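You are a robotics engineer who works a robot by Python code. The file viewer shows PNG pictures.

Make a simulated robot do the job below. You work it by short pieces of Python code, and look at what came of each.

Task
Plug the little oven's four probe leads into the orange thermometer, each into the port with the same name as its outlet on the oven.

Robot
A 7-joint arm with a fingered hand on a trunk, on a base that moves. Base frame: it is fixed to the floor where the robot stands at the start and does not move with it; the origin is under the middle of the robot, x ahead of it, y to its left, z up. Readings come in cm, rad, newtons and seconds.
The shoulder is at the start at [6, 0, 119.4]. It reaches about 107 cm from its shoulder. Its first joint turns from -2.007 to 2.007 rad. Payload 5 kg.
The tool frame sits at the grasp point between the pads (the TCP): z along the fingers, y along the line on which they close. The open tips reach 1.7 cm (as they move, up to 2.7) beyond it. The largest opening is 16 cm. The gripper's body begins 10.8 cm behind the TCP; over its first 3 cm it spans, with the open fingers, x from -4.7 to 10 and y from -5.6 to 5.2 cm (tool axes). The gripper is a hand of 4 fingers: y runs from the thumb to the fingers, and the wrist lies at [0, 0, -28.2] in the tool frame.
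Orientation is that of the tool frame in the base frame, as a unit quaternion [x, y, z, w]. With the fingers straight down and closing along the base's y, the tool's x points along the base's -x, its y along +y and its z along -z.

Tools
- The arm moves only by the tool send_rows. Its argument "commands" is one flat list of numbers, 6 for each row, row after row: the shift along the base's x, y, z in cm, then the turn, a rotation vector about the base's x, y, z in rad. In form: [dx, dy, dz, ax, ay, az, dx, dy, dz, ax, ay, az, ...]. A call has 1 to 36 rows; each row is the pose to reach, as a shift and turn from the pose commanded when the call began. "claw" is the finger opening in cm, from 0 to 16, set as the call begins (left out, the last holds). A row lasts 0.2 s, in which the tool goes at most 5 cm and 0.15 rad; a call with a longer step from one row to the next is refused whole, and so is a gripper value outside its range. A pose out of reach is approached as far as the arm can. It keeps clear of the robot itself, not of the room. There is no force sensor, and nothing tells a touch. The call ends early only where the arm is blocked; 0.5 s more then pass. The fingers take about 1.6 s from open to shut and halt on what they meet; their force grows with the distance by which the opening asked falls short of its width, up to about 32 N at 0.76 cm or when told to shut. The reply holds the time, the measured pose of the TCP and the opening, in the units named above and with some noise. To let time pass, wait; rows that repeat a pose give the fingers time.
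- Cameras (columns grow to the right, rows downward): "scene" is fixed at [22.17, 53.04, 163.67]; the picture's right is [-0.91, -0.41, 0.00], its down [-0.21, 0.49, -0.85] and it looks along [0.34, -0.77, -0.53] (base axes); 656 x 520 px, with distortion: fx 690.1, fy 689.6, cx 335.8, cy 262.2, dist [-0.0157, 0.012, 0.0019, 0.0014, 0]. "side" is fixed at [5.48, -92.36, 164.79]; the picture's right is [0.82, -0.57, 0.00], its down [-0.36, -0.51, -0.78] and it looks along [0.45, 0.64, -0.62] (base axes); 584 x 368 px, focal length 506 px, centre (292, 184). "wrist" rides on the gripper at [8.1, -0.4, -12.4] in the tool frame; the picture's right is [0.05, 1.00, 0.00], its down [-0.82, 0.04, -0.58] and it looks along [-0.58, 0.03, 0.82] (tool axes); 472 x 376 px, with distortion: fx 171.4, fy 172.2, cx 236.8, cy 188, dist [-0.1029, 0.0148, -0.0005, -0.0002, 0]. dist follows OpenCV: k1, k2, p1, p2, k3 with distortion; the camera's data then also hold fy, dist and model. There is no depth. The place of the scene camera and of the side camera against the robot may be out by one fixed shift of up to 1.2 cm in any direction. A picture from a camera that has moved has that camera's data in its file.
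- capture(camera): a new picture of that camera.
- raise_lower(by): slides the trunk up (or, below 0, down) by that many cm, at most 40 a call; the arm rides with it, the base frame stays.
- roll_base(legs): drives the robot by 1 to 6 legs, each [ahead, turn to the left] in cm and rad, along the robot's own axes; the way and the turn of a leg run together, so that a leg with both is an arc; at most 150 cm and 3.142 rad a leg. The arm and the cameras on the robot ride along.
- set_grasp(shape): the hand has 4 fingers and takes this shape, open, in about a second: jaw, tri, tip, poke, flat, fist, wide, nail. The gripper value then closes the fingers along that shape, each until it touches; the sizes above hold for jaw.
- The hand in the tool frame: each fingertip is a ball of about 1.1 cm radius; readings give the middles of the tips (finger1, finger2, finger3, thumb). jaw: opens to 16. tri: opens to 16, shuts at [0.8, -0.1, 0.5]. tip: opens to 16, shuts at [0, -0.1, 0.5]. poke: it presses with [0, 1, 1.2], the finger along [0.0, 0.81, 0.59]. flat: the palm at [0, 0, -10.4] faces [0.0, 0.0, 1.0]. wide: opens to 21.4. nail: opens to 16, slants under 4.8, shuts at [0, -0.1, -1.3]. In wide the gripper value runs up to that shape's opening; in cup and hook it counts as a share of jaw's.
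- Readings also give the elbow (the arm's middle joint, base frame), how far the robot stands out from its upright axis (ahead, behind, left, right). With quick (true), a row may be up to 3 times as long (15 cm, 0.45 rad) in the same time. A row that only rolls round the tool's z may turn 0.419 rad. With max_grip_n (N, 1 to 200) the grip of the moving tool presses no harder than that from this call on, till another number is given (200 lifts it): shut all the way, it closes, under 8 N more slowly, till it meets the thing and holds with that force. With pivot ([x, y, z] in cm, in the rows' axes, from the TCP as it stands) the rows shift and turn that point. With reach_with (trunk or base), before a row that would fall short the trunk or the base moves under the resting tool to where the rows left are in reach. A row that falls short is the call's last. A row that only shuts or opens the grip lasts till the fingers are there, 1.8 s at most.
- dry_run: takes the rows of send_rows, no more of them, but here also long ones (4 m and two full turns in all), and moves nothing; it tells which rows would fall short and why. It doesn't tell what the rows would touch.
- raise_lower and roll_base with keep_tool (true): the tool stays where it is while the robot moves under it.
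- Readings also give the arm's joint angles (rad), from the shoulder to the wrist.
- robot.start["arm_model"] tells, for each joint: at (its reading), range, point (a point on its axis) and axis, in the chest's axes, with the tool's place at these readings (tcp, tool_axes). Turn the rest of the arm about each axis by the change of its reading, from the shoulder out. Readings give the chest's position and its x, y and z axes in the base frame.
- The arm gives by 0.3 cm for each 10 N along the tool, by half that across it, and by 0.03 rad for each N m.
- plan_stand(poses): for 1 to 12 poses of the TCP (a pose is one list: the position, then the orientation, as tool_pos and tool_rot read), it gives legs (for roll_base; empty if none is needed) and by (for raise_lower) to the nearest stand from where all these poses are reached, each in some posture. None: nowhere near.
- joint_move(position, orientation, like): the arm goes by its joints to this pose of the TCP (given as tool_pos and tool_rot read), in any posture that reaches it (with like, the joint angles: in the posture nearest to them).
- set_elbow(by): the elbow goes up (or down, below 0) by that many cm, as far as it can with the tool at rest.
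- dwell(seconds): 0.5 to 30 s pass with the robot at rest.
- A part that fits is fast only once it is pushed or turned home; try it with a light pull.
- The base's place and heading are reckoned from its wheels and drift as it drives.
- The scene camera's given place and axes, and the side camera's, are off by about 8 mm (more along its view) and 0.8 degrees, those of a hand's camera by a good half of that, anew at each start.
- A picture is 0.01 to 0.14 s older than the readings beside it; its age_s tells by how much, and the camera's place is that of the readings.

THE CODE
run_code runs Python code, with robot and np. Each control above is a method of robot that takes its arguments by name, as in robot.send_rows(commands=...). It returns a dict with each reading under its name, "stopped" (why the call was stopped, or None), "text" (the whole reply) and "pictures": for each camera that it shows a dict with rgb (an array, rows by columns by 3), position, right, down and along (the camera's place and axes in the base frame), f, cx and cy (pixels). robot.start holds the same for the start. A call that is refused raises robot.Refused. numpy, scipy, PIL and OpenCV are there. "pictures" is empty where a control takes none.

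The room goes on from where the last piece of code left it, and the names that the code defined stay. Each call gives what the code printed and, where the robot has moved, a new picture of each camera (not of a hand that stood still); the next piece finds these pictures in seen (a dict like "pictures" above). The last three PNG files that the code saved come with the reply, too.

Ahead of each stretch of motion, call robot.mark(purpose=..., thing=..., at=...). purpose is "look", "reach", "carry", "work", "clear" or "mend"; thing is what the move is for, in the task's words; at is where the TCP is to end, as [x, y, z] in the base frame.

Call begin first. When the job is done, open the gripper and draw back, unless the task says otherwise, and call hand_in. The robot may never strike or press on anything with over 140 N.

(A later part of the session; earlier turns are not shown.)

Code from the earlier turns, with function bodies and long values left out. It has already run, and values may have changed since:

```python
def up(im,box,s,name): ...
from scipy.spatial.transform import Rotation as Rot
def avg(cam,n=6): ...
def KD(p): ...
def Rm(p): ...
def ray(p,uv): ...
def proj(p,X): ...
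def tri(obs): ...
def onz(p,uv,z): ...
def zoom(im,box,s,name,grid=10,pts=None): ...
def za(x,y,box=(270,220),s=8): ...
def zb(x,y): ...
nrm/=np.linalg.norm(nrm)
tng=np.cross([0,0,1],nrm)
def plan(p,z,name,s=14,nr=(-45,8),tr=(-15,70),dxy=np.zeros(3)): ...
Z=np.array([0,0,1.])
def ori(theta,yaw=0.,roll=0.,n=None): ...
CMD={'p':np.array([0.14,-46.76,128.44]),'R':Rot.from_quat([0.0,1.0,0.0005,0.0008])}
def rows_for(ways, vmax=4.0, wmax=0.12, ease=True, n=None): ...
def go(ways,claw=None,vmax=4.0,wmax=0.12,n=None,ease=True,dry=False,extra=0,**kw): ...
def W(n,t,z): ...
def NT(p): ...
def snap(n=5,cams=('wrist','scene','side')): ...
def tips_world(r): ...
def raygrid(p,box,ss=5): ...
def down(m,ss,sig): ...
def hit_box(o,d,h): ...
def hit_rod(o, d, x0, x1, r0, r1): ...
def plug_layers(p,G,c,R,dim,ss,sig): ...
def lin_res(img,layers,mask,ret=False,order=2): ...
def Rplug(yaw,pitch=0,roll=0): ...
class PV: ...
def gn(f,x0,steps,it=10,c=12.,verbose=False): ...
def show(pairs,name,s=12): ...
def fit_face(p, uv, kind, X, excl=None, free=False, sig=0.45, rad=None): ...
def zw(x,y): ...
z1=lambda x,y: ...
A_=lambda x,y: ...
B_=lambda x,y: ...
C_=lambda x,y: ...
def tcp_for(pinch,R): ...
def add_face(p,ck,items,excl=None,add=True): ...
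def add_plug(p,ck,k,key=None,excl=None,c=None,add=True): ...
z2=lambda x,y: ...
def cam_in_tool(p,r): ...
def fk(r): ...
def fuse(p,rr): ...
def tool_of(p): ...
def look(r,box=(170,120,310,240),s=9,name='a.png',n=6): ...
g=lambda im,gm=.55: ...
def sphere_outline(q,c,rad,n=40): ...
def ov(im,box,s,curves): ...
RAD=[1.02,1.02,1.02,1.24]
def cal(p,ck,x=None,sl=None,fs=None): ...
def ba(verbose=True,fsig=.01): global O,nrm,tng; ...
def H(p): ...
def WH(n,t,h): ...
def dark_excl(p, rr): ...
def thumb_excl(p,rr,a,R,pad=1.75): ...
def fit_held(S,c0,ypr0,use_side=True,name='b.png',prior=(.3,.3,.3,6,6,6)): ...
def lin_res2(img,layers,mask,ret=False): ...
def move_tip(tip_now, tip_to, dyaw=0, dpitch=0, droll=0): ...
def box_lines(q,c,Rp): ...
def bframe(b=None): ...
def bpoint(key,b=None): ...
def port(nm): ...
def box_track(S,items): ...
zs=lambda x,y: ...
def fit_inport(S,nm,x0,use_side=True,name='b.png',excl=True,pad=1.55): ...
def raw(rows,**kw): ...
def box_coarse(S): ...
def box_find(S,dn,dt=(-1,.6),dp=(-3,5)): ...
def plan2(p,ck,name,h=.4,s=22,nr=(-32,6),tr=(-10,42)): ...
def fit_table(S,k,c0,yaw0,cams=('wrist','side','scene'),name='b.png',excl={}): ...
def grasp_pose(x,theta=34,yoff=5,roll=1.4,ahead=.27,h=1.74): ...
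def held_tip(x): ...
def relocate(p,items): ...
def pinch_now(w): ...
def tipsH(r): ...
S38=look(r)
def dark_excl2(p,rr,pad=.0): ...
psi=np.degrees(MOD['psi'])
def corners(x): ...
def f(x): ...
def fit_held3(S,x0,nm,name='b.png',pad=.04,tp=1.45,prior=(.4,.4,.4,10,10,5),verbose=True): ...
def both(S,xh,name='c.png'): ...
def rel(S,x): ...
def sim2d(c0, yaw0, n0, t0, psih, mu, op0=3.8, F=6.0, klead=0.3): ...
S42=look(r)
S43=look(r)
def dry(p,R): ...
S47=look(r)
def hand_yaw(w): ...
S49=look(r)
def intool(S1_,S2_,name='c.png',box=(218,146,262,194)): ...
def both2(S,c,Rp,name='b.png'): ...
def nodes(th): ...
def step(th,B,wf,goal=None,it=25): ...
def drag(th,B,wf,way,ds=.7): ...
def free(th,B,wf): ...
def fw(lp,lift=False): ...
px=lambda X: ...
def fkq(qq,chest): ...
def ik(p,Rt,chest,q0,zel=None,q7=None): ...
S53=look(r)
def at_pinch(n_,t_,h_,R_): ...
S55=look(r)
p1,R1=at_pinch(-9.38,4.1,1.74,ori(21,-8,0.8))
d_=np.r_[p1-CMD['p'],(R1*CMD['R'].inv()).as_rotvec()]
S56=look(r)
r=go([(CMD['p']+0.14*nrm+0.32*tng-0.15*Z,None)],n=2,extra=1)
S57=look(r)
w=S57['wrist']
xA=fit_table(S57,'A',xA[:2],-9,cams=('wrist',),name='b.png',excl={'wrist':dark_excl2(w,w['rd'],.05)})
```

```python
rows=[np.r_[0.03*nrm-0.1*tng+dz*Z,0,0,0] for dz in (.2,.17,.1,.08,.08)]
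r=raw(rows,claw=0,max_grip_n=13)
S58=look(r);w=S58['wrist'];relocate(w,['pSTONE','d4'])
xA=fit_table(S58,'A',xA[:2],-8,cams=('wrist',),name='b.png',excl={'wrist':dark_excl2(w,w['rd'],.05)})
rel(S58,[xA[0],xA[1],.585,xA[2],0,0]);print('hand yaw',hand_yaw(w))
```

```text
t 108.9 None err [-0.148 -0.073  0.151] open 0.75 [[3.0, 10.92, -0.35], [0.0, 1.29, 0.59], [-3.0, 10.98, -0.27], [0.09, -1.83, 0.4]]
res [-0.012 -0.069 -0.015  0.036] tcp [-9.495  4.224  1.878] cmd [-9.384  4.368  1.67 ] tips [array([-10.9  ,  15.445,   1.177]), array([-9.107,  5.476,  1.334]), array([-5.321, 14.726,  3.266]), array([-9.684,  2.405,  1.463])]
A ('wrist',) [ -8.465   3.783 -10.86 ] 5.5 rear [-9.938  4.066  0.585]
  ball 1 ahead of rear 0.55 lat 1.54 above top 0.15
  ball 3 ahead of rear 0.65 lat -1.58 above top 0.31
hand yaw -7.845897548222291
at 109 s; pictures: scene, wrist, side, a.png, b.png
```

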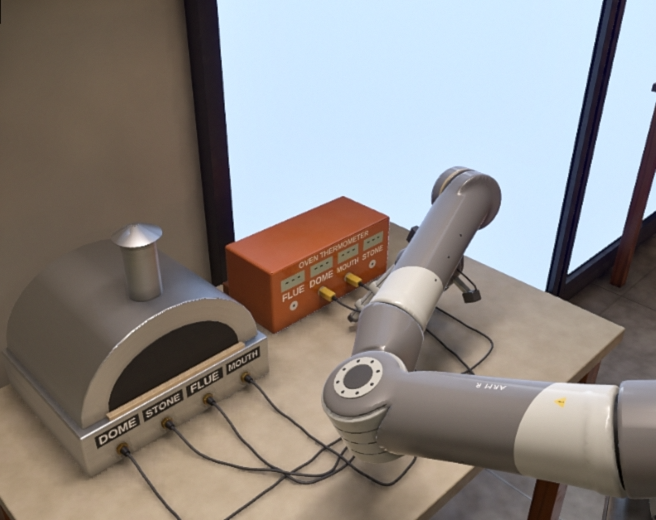

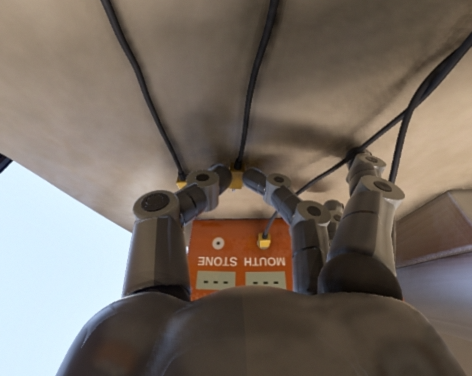

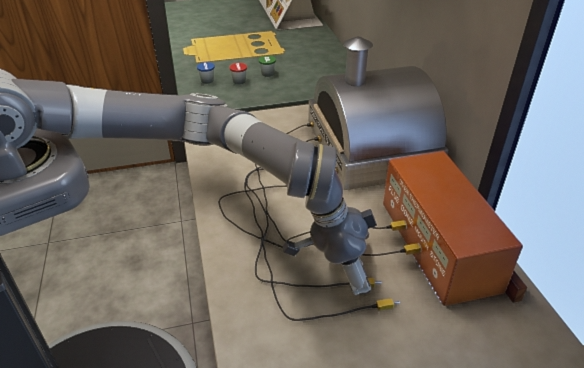

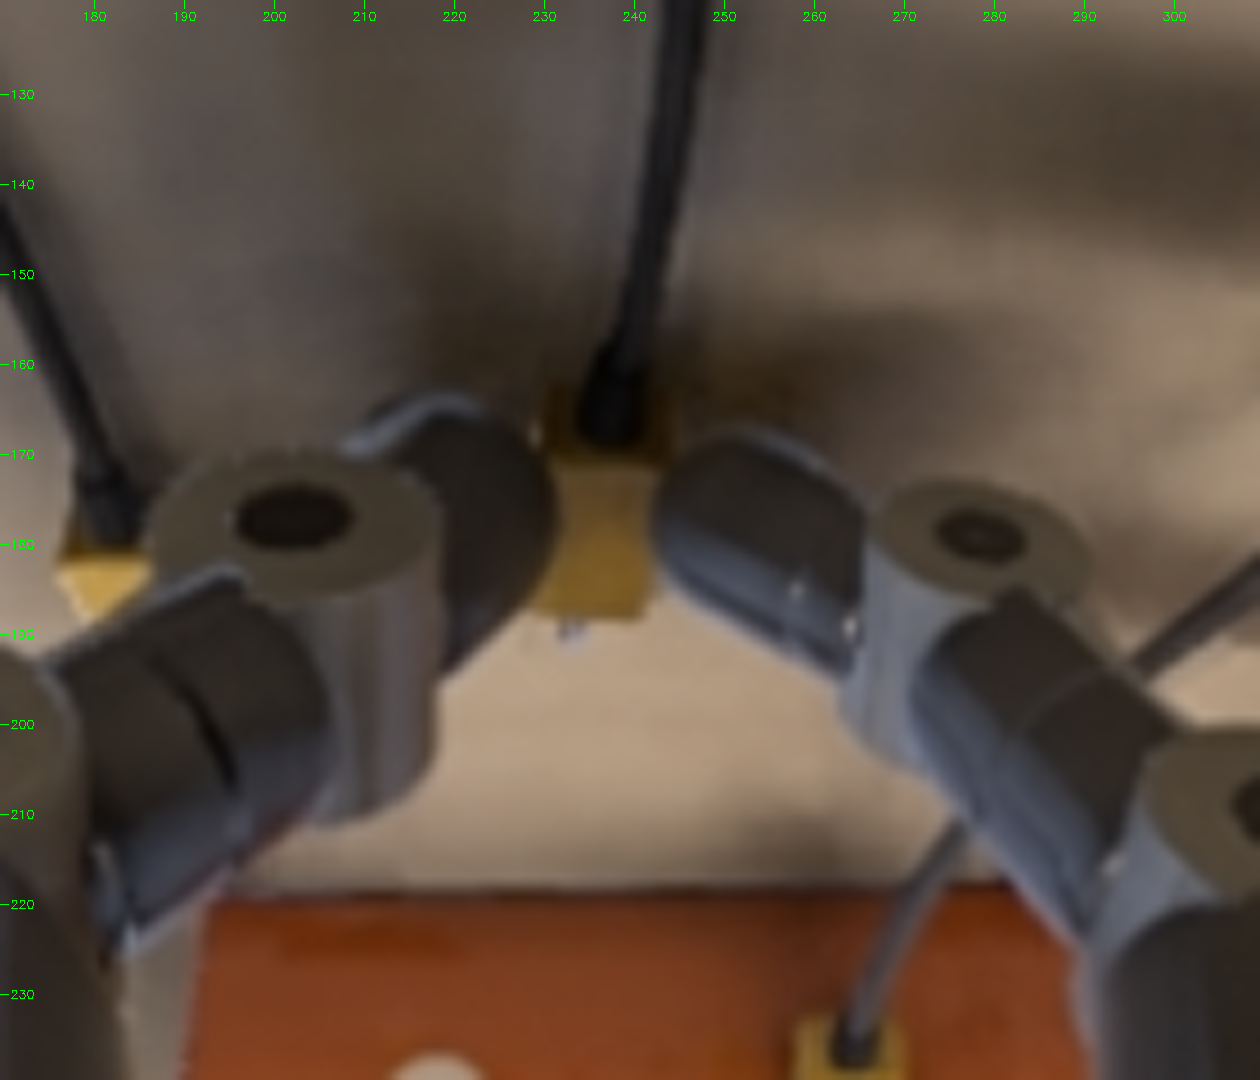

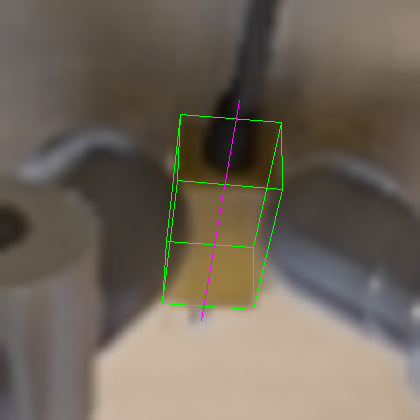

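```python
a,R=tool_of(S58['wrist']);cT=R.T@(WH(xA[0],xA[1],.585)-a);RpT=R.T@Rplug(psi+xA[2]);tipT=cT+RpT[:,0]*2.85
R1=Rot.from_rotvec(np.radians(12.2)*Z)*CMD['R']
p1=port('STONE')-0.75*nrm+0.04*Z-R1.apply(tipT)-np.array([.05*nrm-.08*tng+0*Z])[0]
print(H(p1));h0=H(CMD['p']);h1=H(p1)
robot.mark(purpose='carry',thing='STONE probe plug to the STONE port',at=[float(v) for v in p1])
r=go([(WH(h0[0]+.3,h0[1]-.2,4.3),None),(WH(-5.6,1.9,6.1),R1),(p1,R1)],n=8,extra=1,max_grip_n=9)
S59={'wrist':avg('wrist',2),'side':avg('side',1)};fuse(S59['wrist'],r);w=S59['wrist'];relocate(w,['d4','pSTONE']);print(r['elbow'],r['joint angles'])
intool(S58,S59)
a,R=tool_of(w);print('tip by grip',H(a+R@tipT),'port',H(port('STONE')))
both2(S59,a+R@cT,R@RpT)
```

```text
[-1.356  0.301  5.536]
rows 9 t 111.6 stopped None pos [58.37, -53.19, 93.65] err(n,t,z) [-0.041 -0.258 -0.055] rot err [ 0.001 -0.002 -0.004] open 0.68 tips [[2.96, 10.04, 0.19], [0.02, 1.34, 0.71], [-3.04, 9.92, 0.24], [-0.03, -1.85, 0.5]]
res [-0.005 -0.018  0.003  0.053] tcp [-1.362  0.052  5.508] cmd [-1.356  0.301  5.536] tips [array([-4.746,  9.9  ,  4.425]), array([-1.221,  1.415,  4.858]), array([ 0.873, 10.136,  6.52 ]), array([-1.029, -1.772,  5.024])]
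[41.97, -12.48, 112.22] [0.234, 1.805, -1.869, 1.333, 1.534, 2.051, 2.88]
tip by grip [ 2.58  -0.11   4.197] port [3.388 0.075 4.19 ]
at 112 s; pictures: scene, wrist, side, c.png, b.png
```

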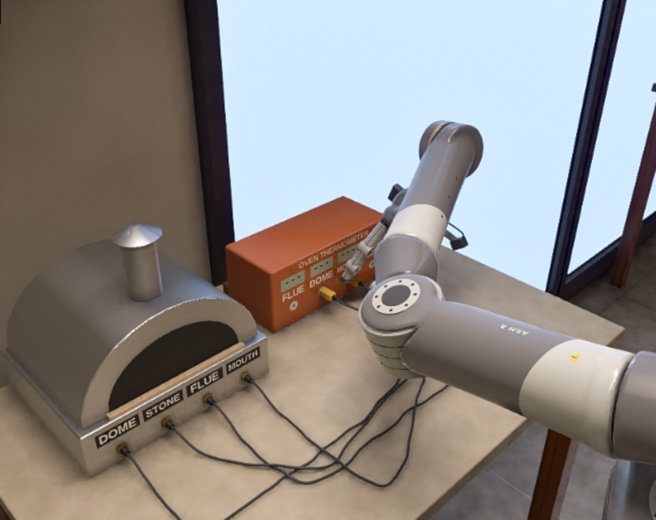

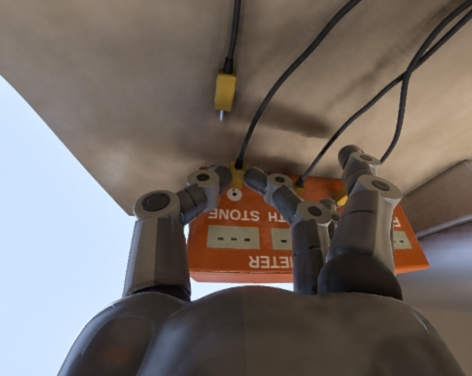

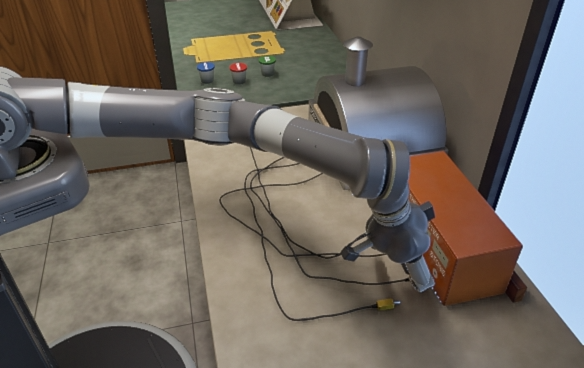

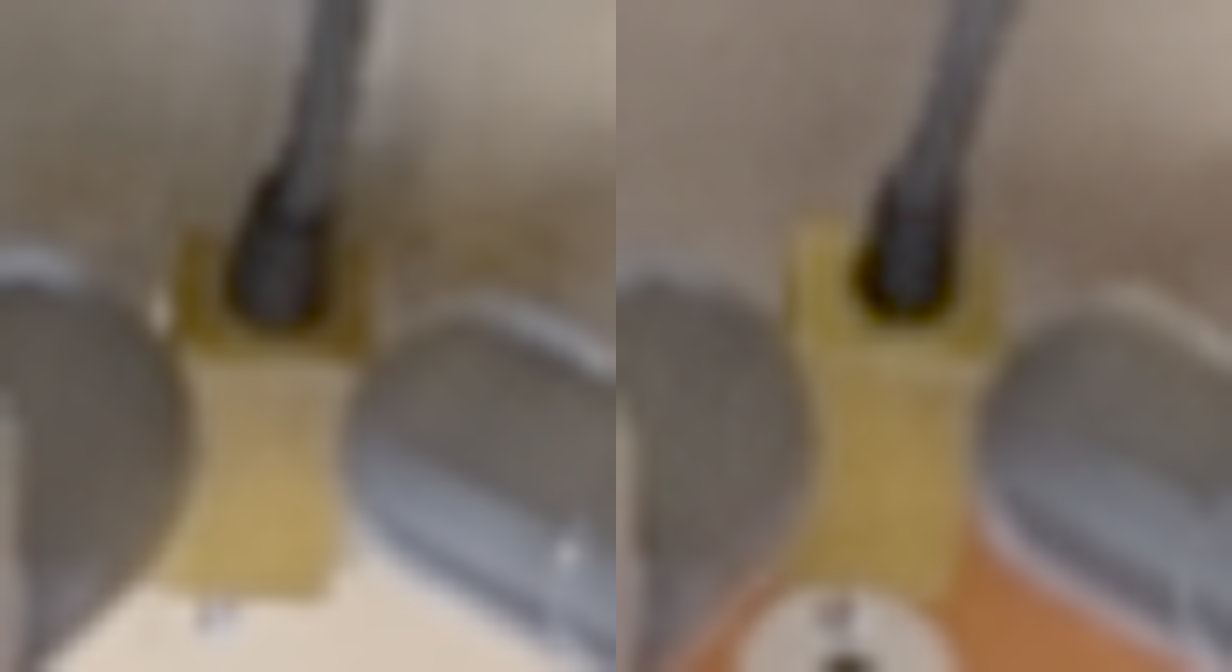

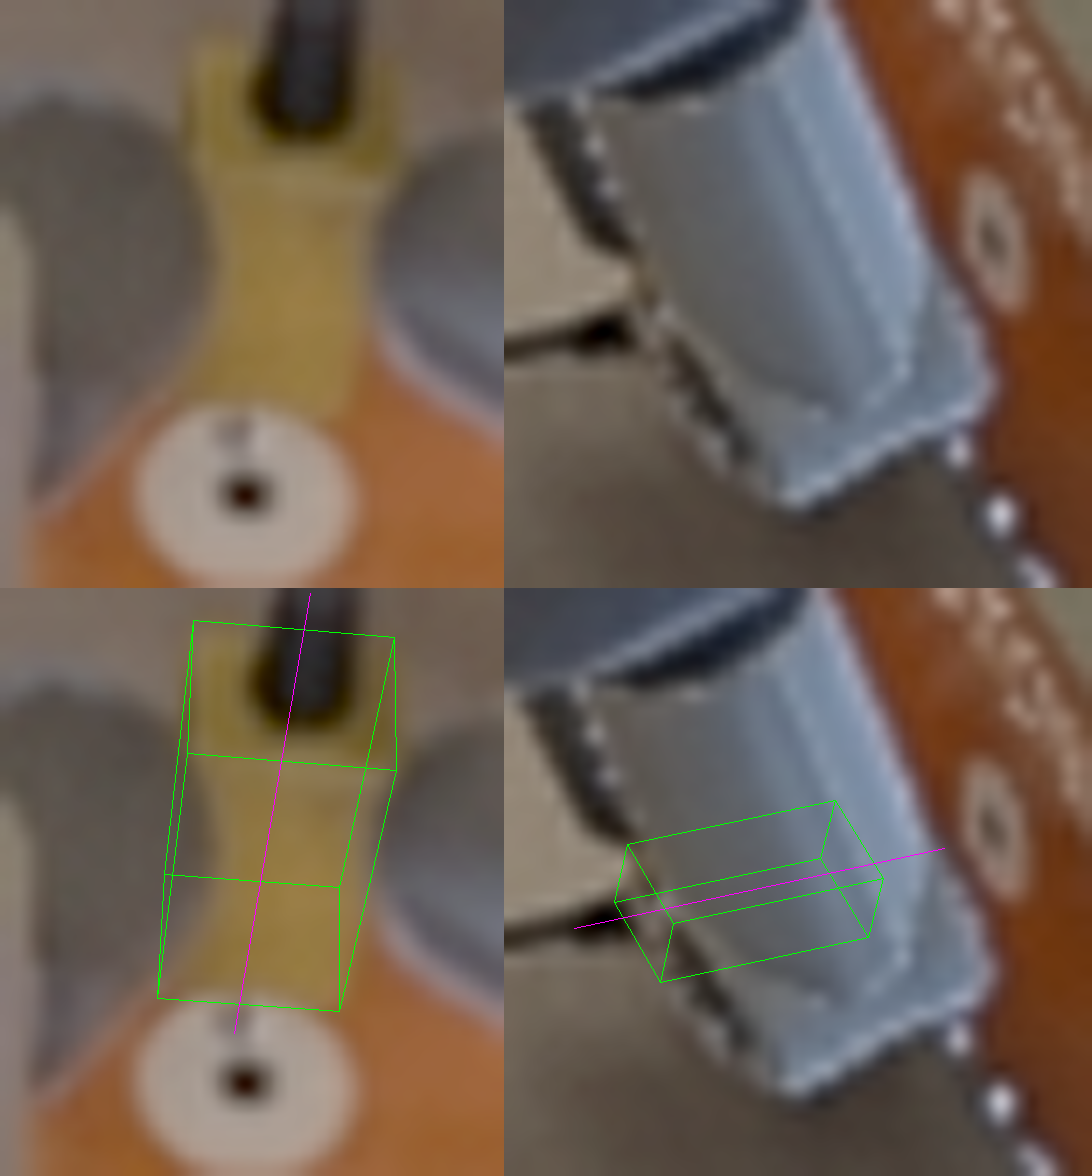

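```python
robot.mark(purpose='carry',thing='STONE probe plug: pin into the STONE port',at=[float(v) for v in CMD['p']+1.35*nrm+.15*tng])
r=go([(CMD['p']+0.58*nrm+0.14*tng+0.02*Z,None)],n=2)
S60={'wrist':avg('wrist',2),'side':avg('side',1)};fuse(S60['wrist'],r);w=S60['wrist'];relocate(w,['d4'])
intool(S59,S60)
a,R=tool_of(w);print('tip by grip',H(a+R@tipT),'port',H(port('STONE')))
both2(S60,a+R@cT,R@RpT)
```

```text
rows 2 t 112.5 stopped None pos [59.05, -53.21, 93.81] err(n,t,z) [ 0.022 -0.175  0.085] rot err [ 0.001 -0.001 -0.002] open 0.68 tips [[2.99, 10.4, -0.05], [0.02, 1.34, 0.71], [-3.0, 10.41, -0.04], [-0.03, -1.85, 0.5]]
res [-0.029 -0.001] tcp [-0.77   0.162  5.626] cmd [-0.776  0.441  5.556] tips [array([-4.289, 10.357,  4.744]), array([-0.628,  1.523,  4.974]), array([ 1.296, 10.723,  6.877]), array([-0.437, -1.664,  5.144])]
tip by grip [ 3.172 -0.003  4.317] port [3.388 0.075 4.19 ]
at 112 s; pictures: scene, wrist, side, c.png, b.png
```

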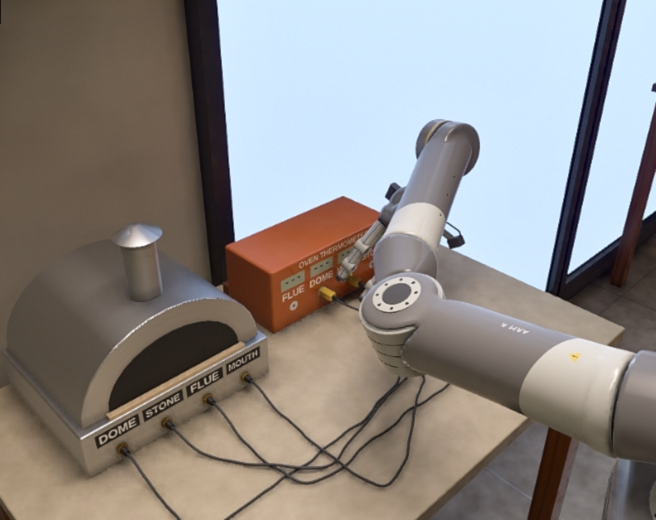

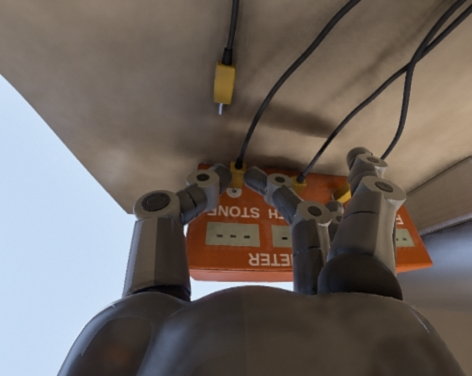

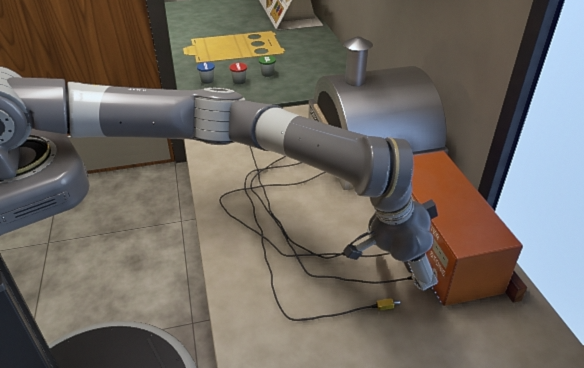

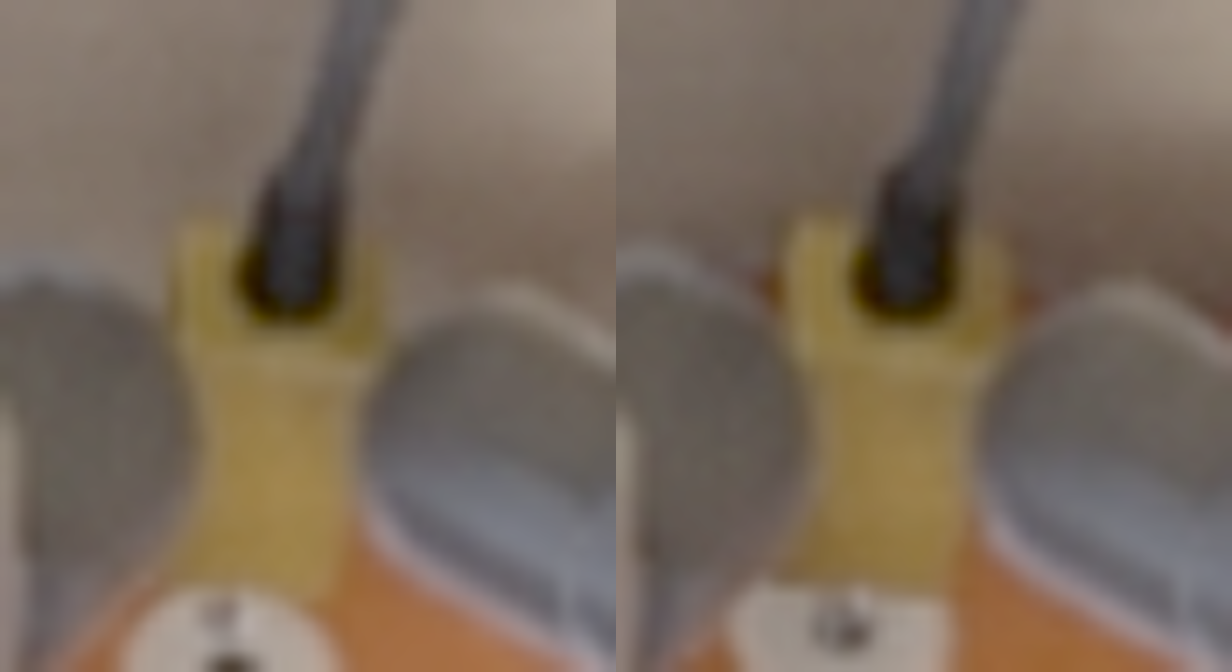

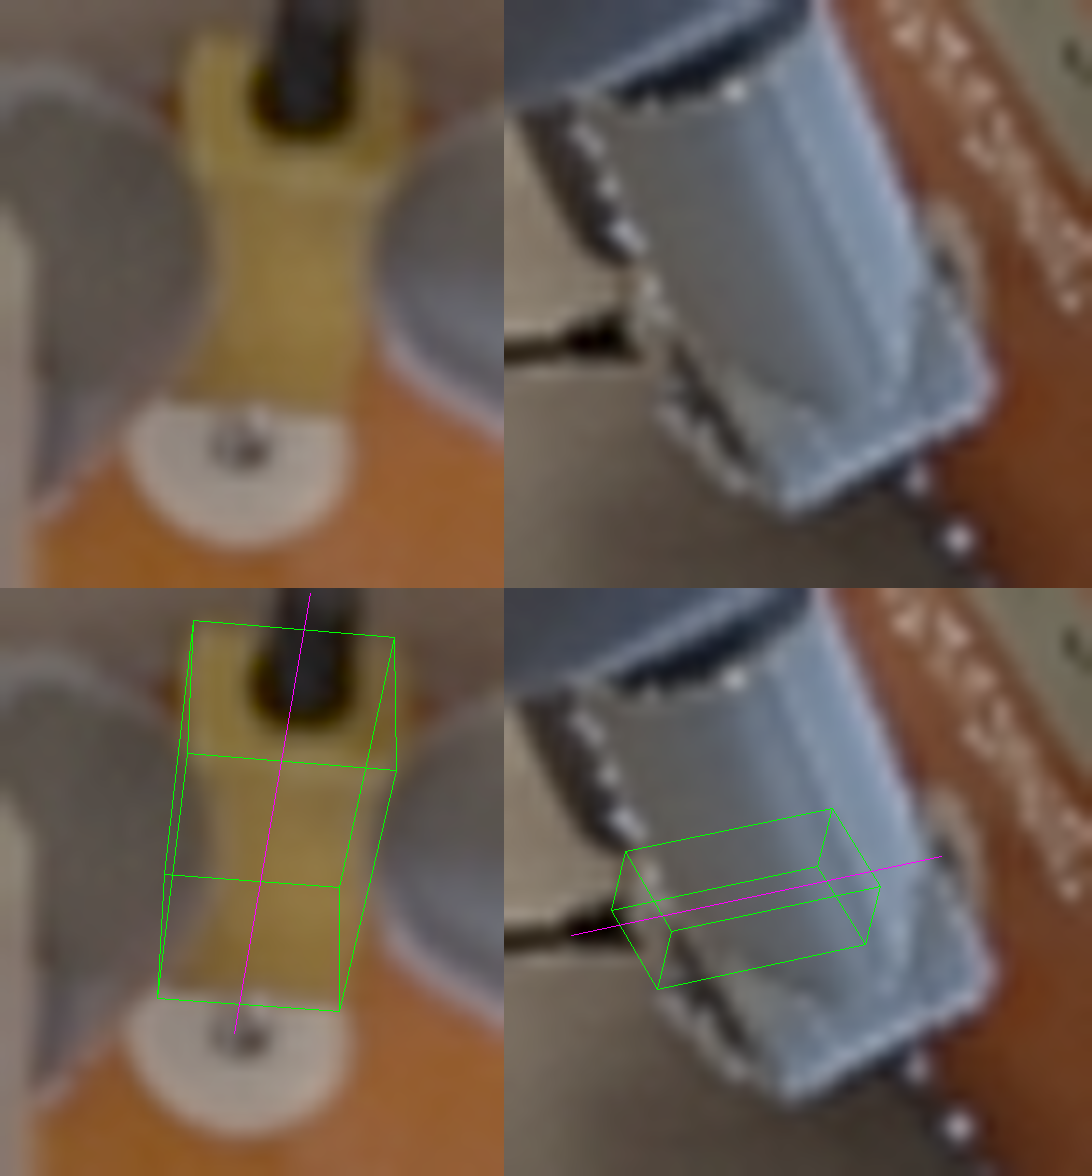

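```python
rows=[np.r_[dn*nrm+0.05*tng-0.09*Z,0,0,0] for dn in (.08,.33,.6,.84,.84)]
r=raw(rows)
S61={'wrist':avg('wrist',2),'side':avg('side',1)};fuse(S61['wrist'],r);w=S61['wrist'];relocate(w,['d4'])
intool(S60,S61)
a,R=tool_of(w);print('tip by grip',H(a+R@tipT),'port',H(port('STONE')))
both2(S61,a+R@cT,R@RpT)
```

```text
t 113.9 None err [-0.143 -0.226  0.115] open 0.68 [[3.02, 9.8, 0.28], [0.02, 1.34, 0.71], [-2.99, 9.82, 0.36], [0.1, -1.91, 0.4]]
res [-0.021  0.021] tcp [-0.12   0.315  5.549] cmd [0.064 0.491 5.466] tips [array([-3.495,  9.928,  4.351]), array([0.024, 1.677, 4.898]), array([ 2.137, 10.297,  6.42 ]), array([ 0.057, -1.582,  5.112])]
tip by grip [3.821 0.145 4.236] port [3.388 0.075 4.19 ]
at 114 s; pictures: scene, wrist, side, c.png, b.png
```

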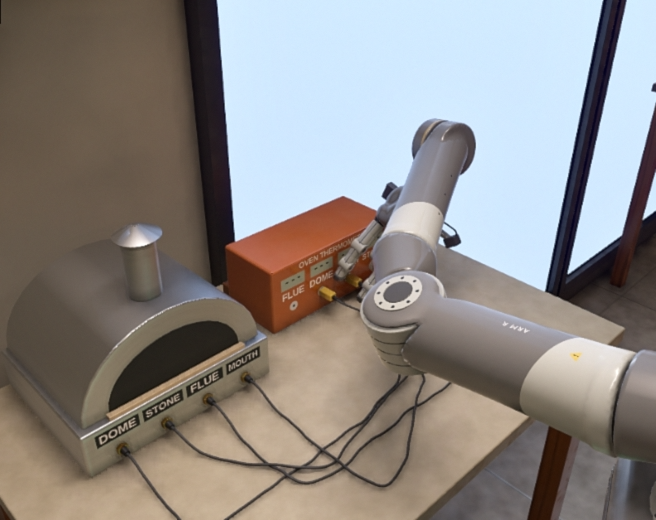

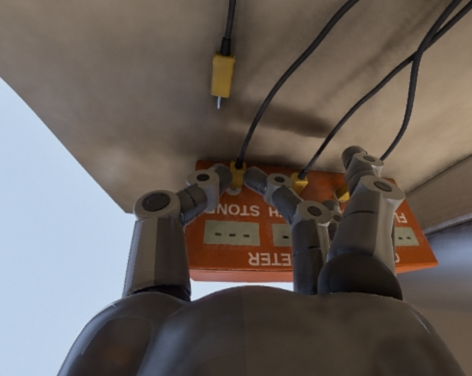

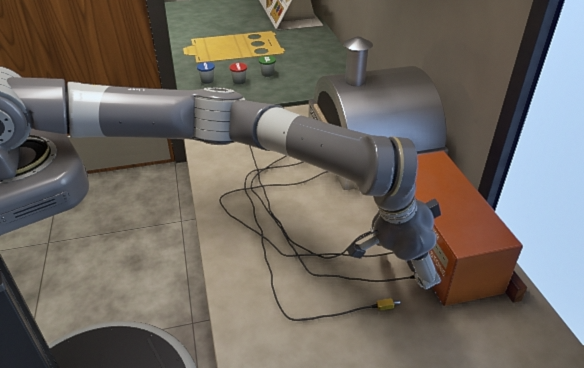

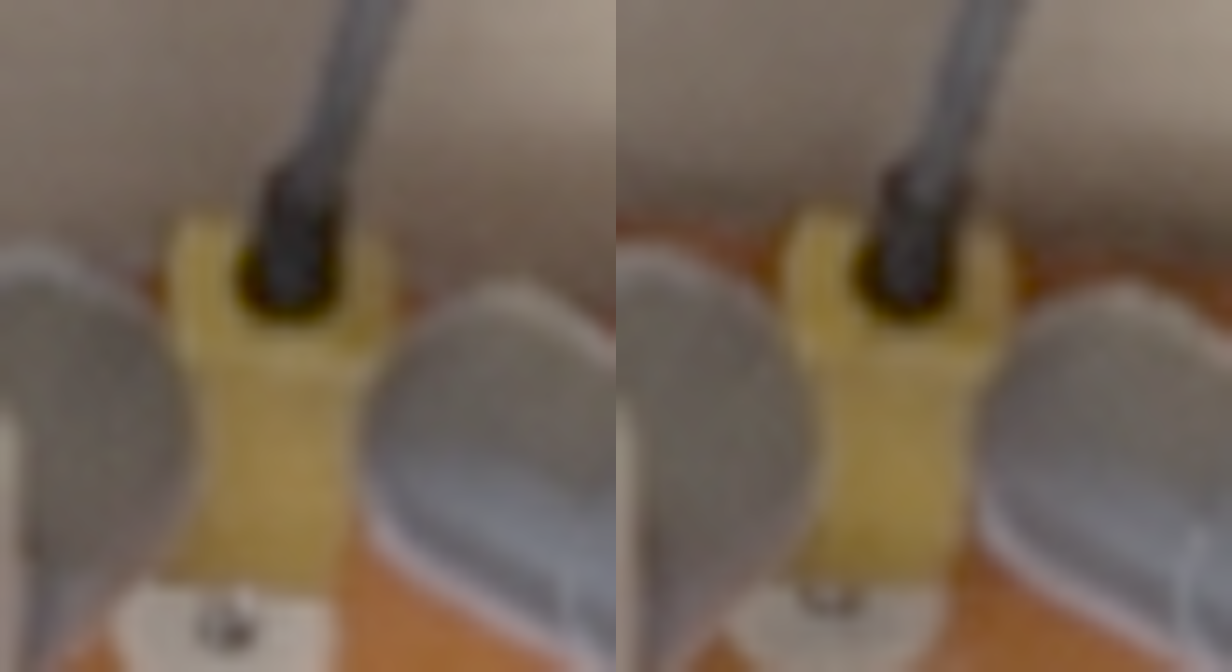

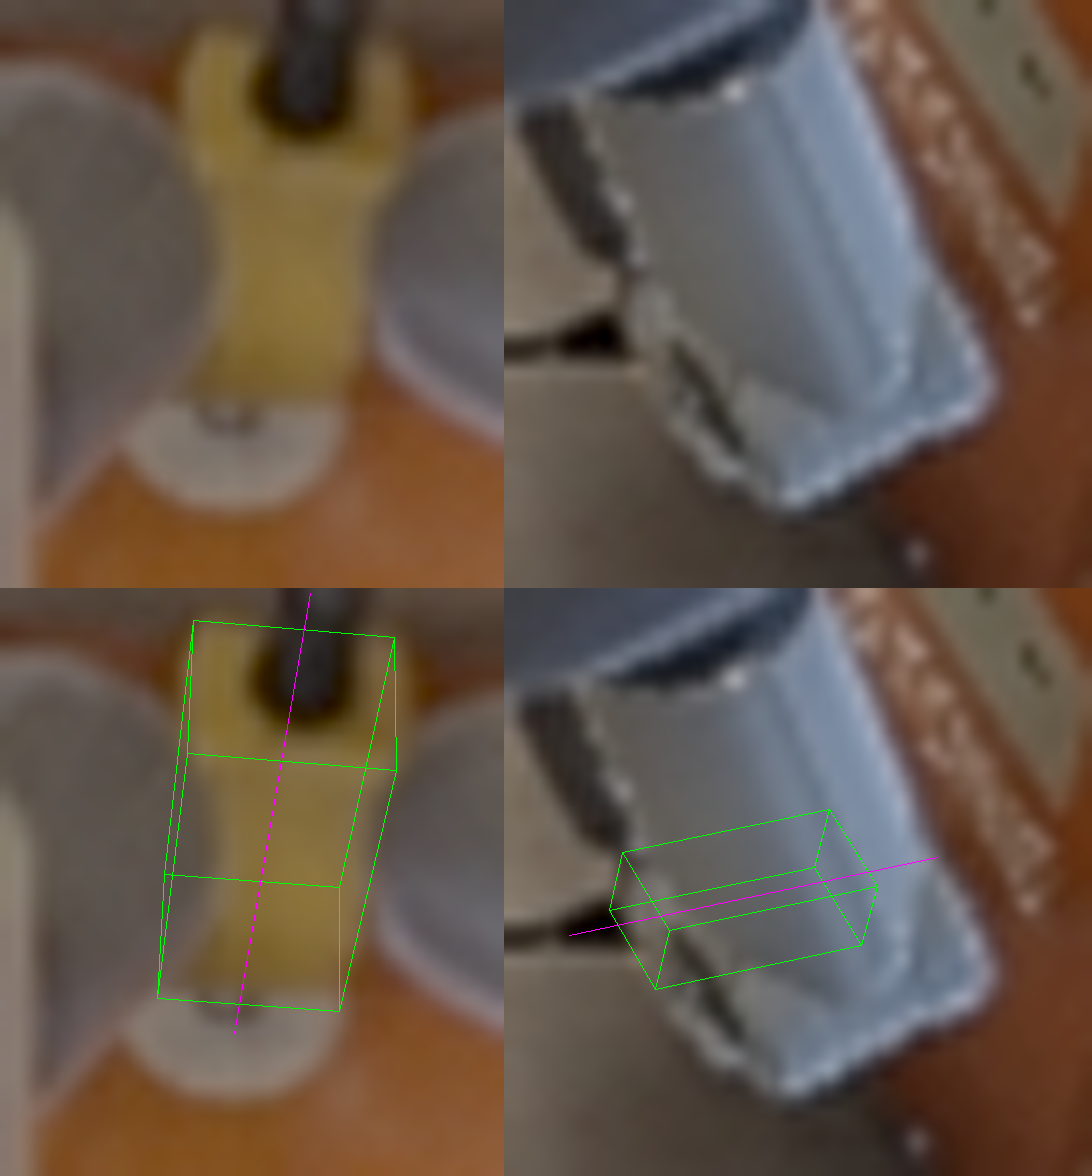

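```python
p1,R1=tcp_for(WH(-0.55,0.45,5.0),ori(30,4,2.5)),ori(30,4,2.5)
robot.mark(purpose='reach',thing='STONE probe plug, by its tail',at=[float(v) for v in WH(-0.95,0.3,3.85)])
d_=np.r_[p1-CMD['p'],(R1*CMD['R'].inv()).as_rotvec()]
r=raw([np.r_[-0.08*nrm,0,0,0],np.r_[-0.14*nrm,0,0,0],d_*.35,d_*.8,d_],claw=2.6)
S62=look(r);w=S62['wrist'];relocate(w,['d4'])
c,Rp,x=fit_inport(S62,'STONE',[0.95,-4,8,0]);print(r['elbow'],r['joint angles'])
```

```text
t 116.1 None err [-0.057 -0.216  0.017] open 2.41 [[2.98, 12.45, -1.45], [0.01, 2.41, 0.72], [-2.92, 12.49, -1.53], [-0.04, -2.6, 0.45]]
res [-0.     0.021] tcp [-0.79   0.269  5.469] cmd [-0.8    0.444  5.434] tips [array([-4.912, 12.473,  5.714]), array([-0.6  ,  2.72 ,  4.935]), array([ 0.147, 12.731,  8.74 ]), array([-0.36 , -2.292,  5.   ])]
gap,yaw,pitch,roll,dt,dz [ 1.039 -3.722  4.296 -1.716 -0.006  0.005] centre [0.862 0.238 4.005] rear [-0.631  0.338  3.893] rms 8.7
[42.34, -11.01, 111.21] [0.195, 1.815, -1.806, 1.452, 1.693, 2.011, 2.827]
at 116 s; pictures: scene, wrist, side, a.png, b.png
```

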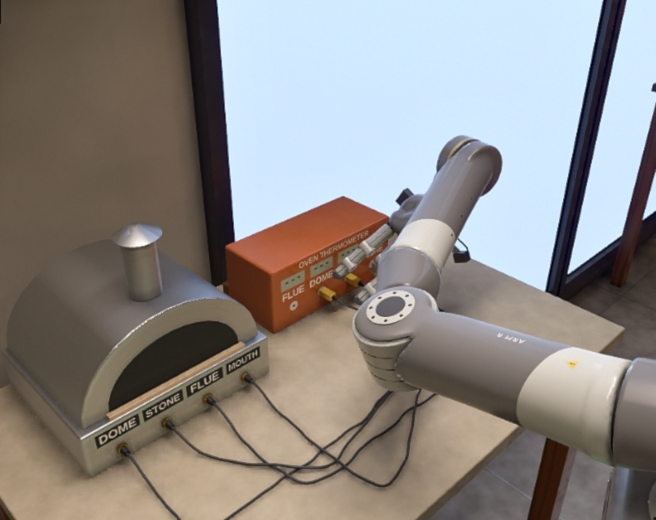

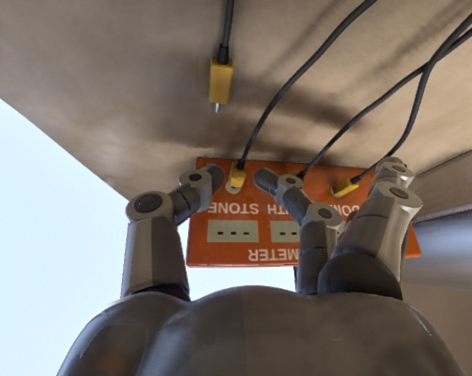

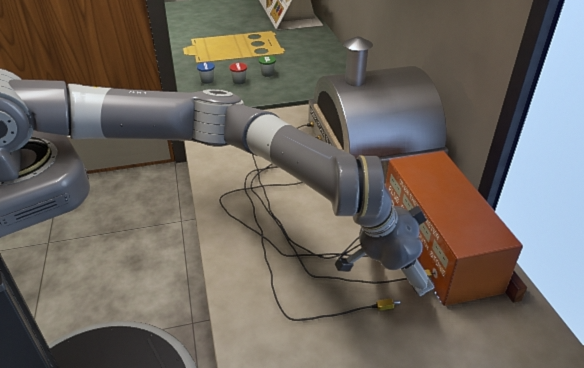

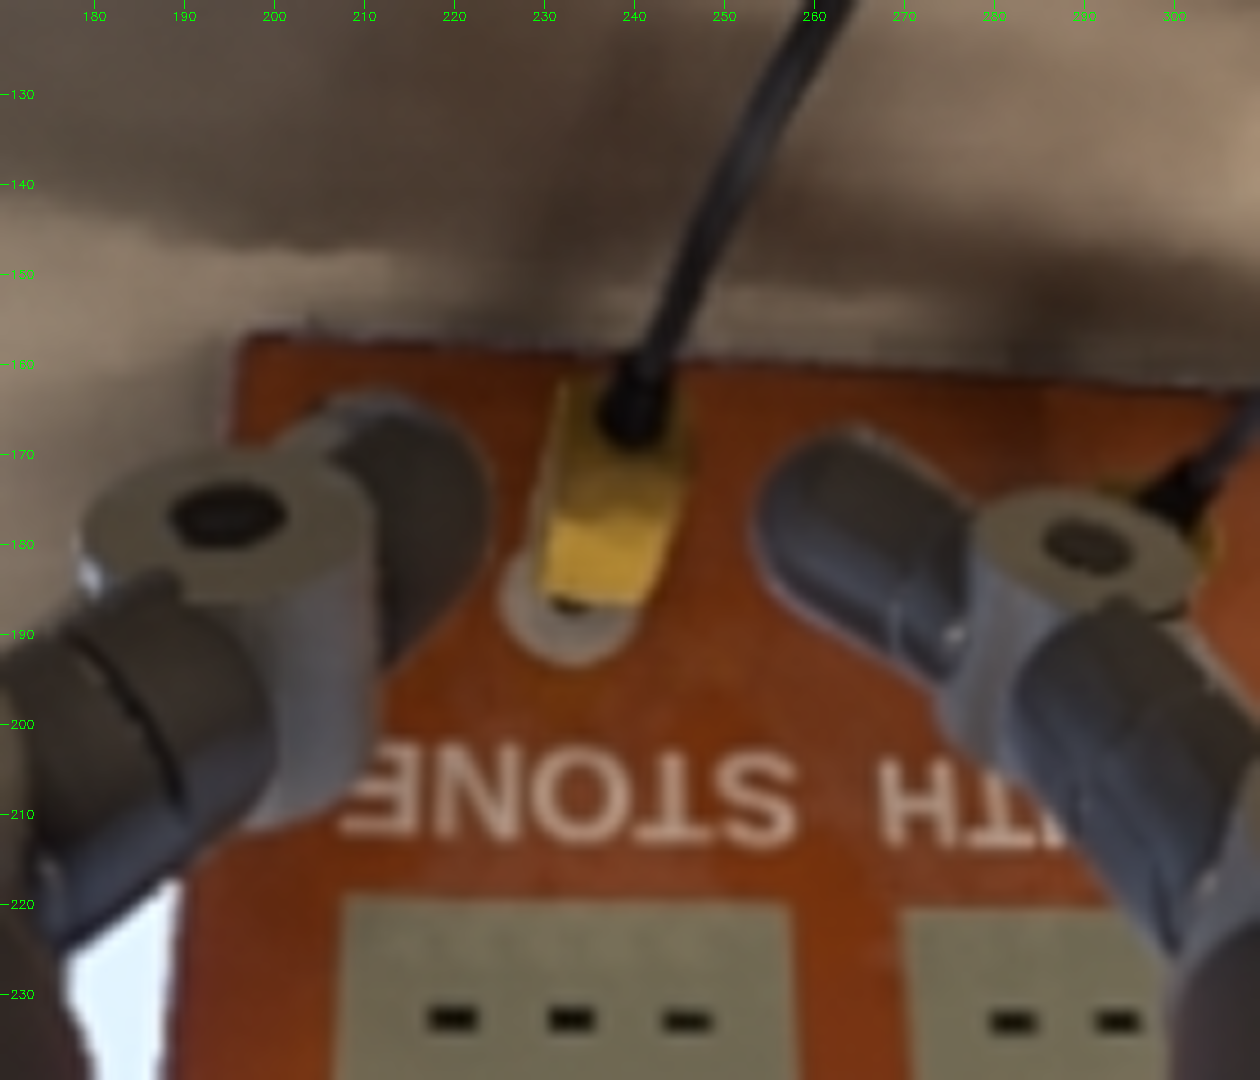

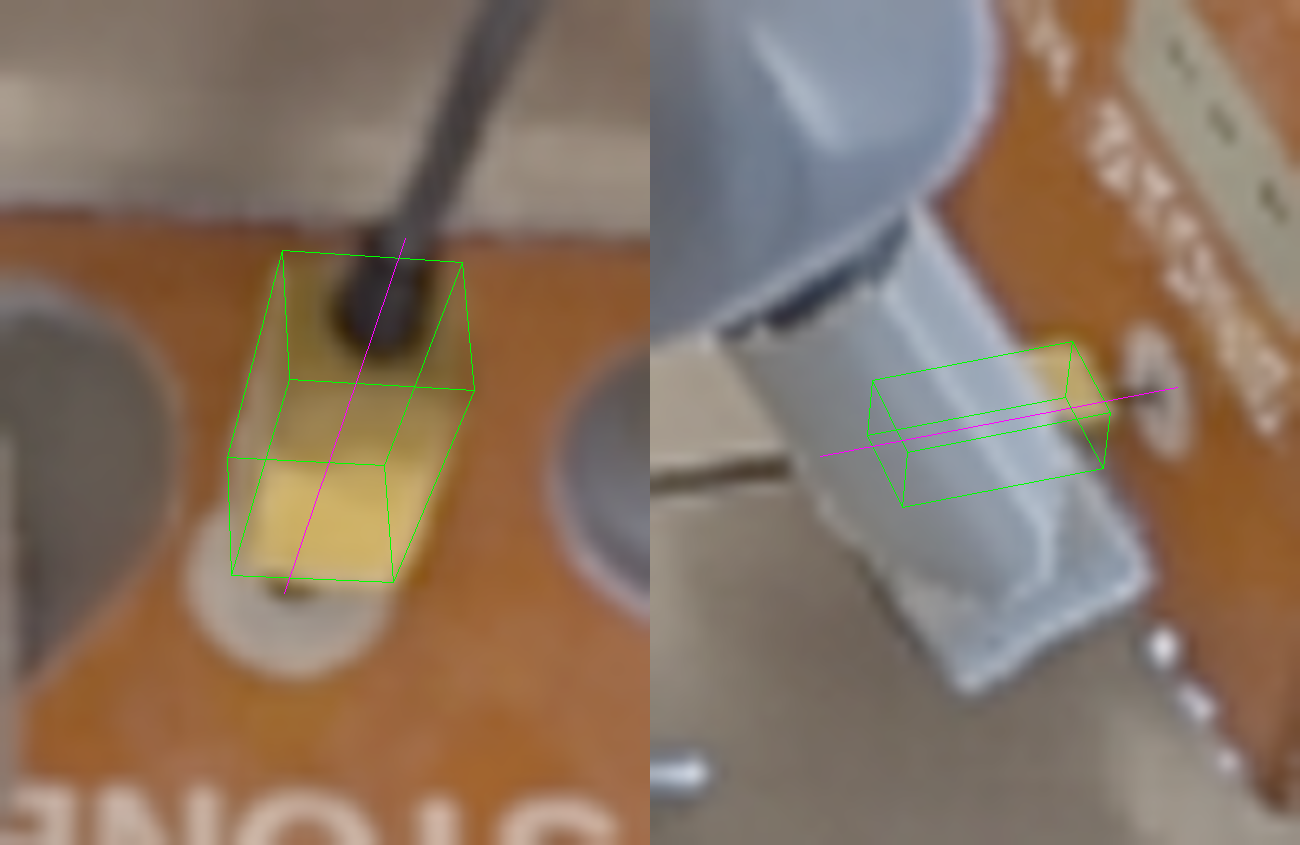

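```python
PINCH=np.array([0,0,.48])
rear=c-Rp[:,0]*1.5;R1=ori(45,1.5,3.5)
p1=tcp_for(rear+0.08*Rp[:,0],R1)+0.14*tng-0.03*Z;print(H(p1))
r=go([(p1,R1)],claw=2.2,n=4,extra=1)
S63=look(r);w=S63['wrist'];relocate(w,['d4','d3'])
c,Rp,x=fit_inport(S63,'STONE',x[:4]);print(r['elbow'],r['joint angles'])
def relp(S,c,Rp):
    a,R=tool_of(S['wrist']);rr=S['wrist']['rd']
    for i in (1,3):
        b=Rp.T@(a+R@np.array([0,rr['fingertips'][i][1],[0,.6,0,.42][i]])-c);print('  ball',i,'ahead of rear',round(b[0]+1.5,2),'gap',round(abs(b[1])-.7-RAD[i],2),'above axis',round(b[2],2))
relp(S63,c,Rp)
```

```text
[-0.89   0.443  4.207]
rows 5 t 117.3 stopped None pos [59.0, -53.15, 92.26] err(n,t,z) [ 0.068 -0.139 -0.116] rot err [ 0.002  0.004 -0.002] open 2.23 tips [[2.98, 12.45, -1.45], [0.02, 2.06, 0.55], [-3.04, 12.36, -1.54], [0.02, -2.39, 0.38]]
res [-0.215  0.116  3.535 -0.261] tcp [-1.93   0.309  4.001] cmd [-0.89   0.443  4.207] tips [array([-5.373, 12.72 ,  3.72 ]), array([-1.608,  2.399,  3.727]), array([-1.157, 12.462,  8.011]), array([-1.618, -2.052,  3.566])]
gap,yaw,pitch,roll,dt,dz [ 0.807 -3.588  7.815  0.862  0.173 -0.263] centre [1.108 0.395 3.614] rear [-0.375  0.49   3.41 ] rms 18.2
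[42.31, -8.45, 109.1] [0.122, 1.871, -1.667, 1.639, 2.028, 1.909, 2.775]
  ball 1 ahead of rear -1.25 gap 0.12 above axis 0.44
  ball 3 ahead of rear -1.01 gap 0.67 above axis 0.32
at 117 s; pictures: scene, wrist, side, a.png, b.png
```

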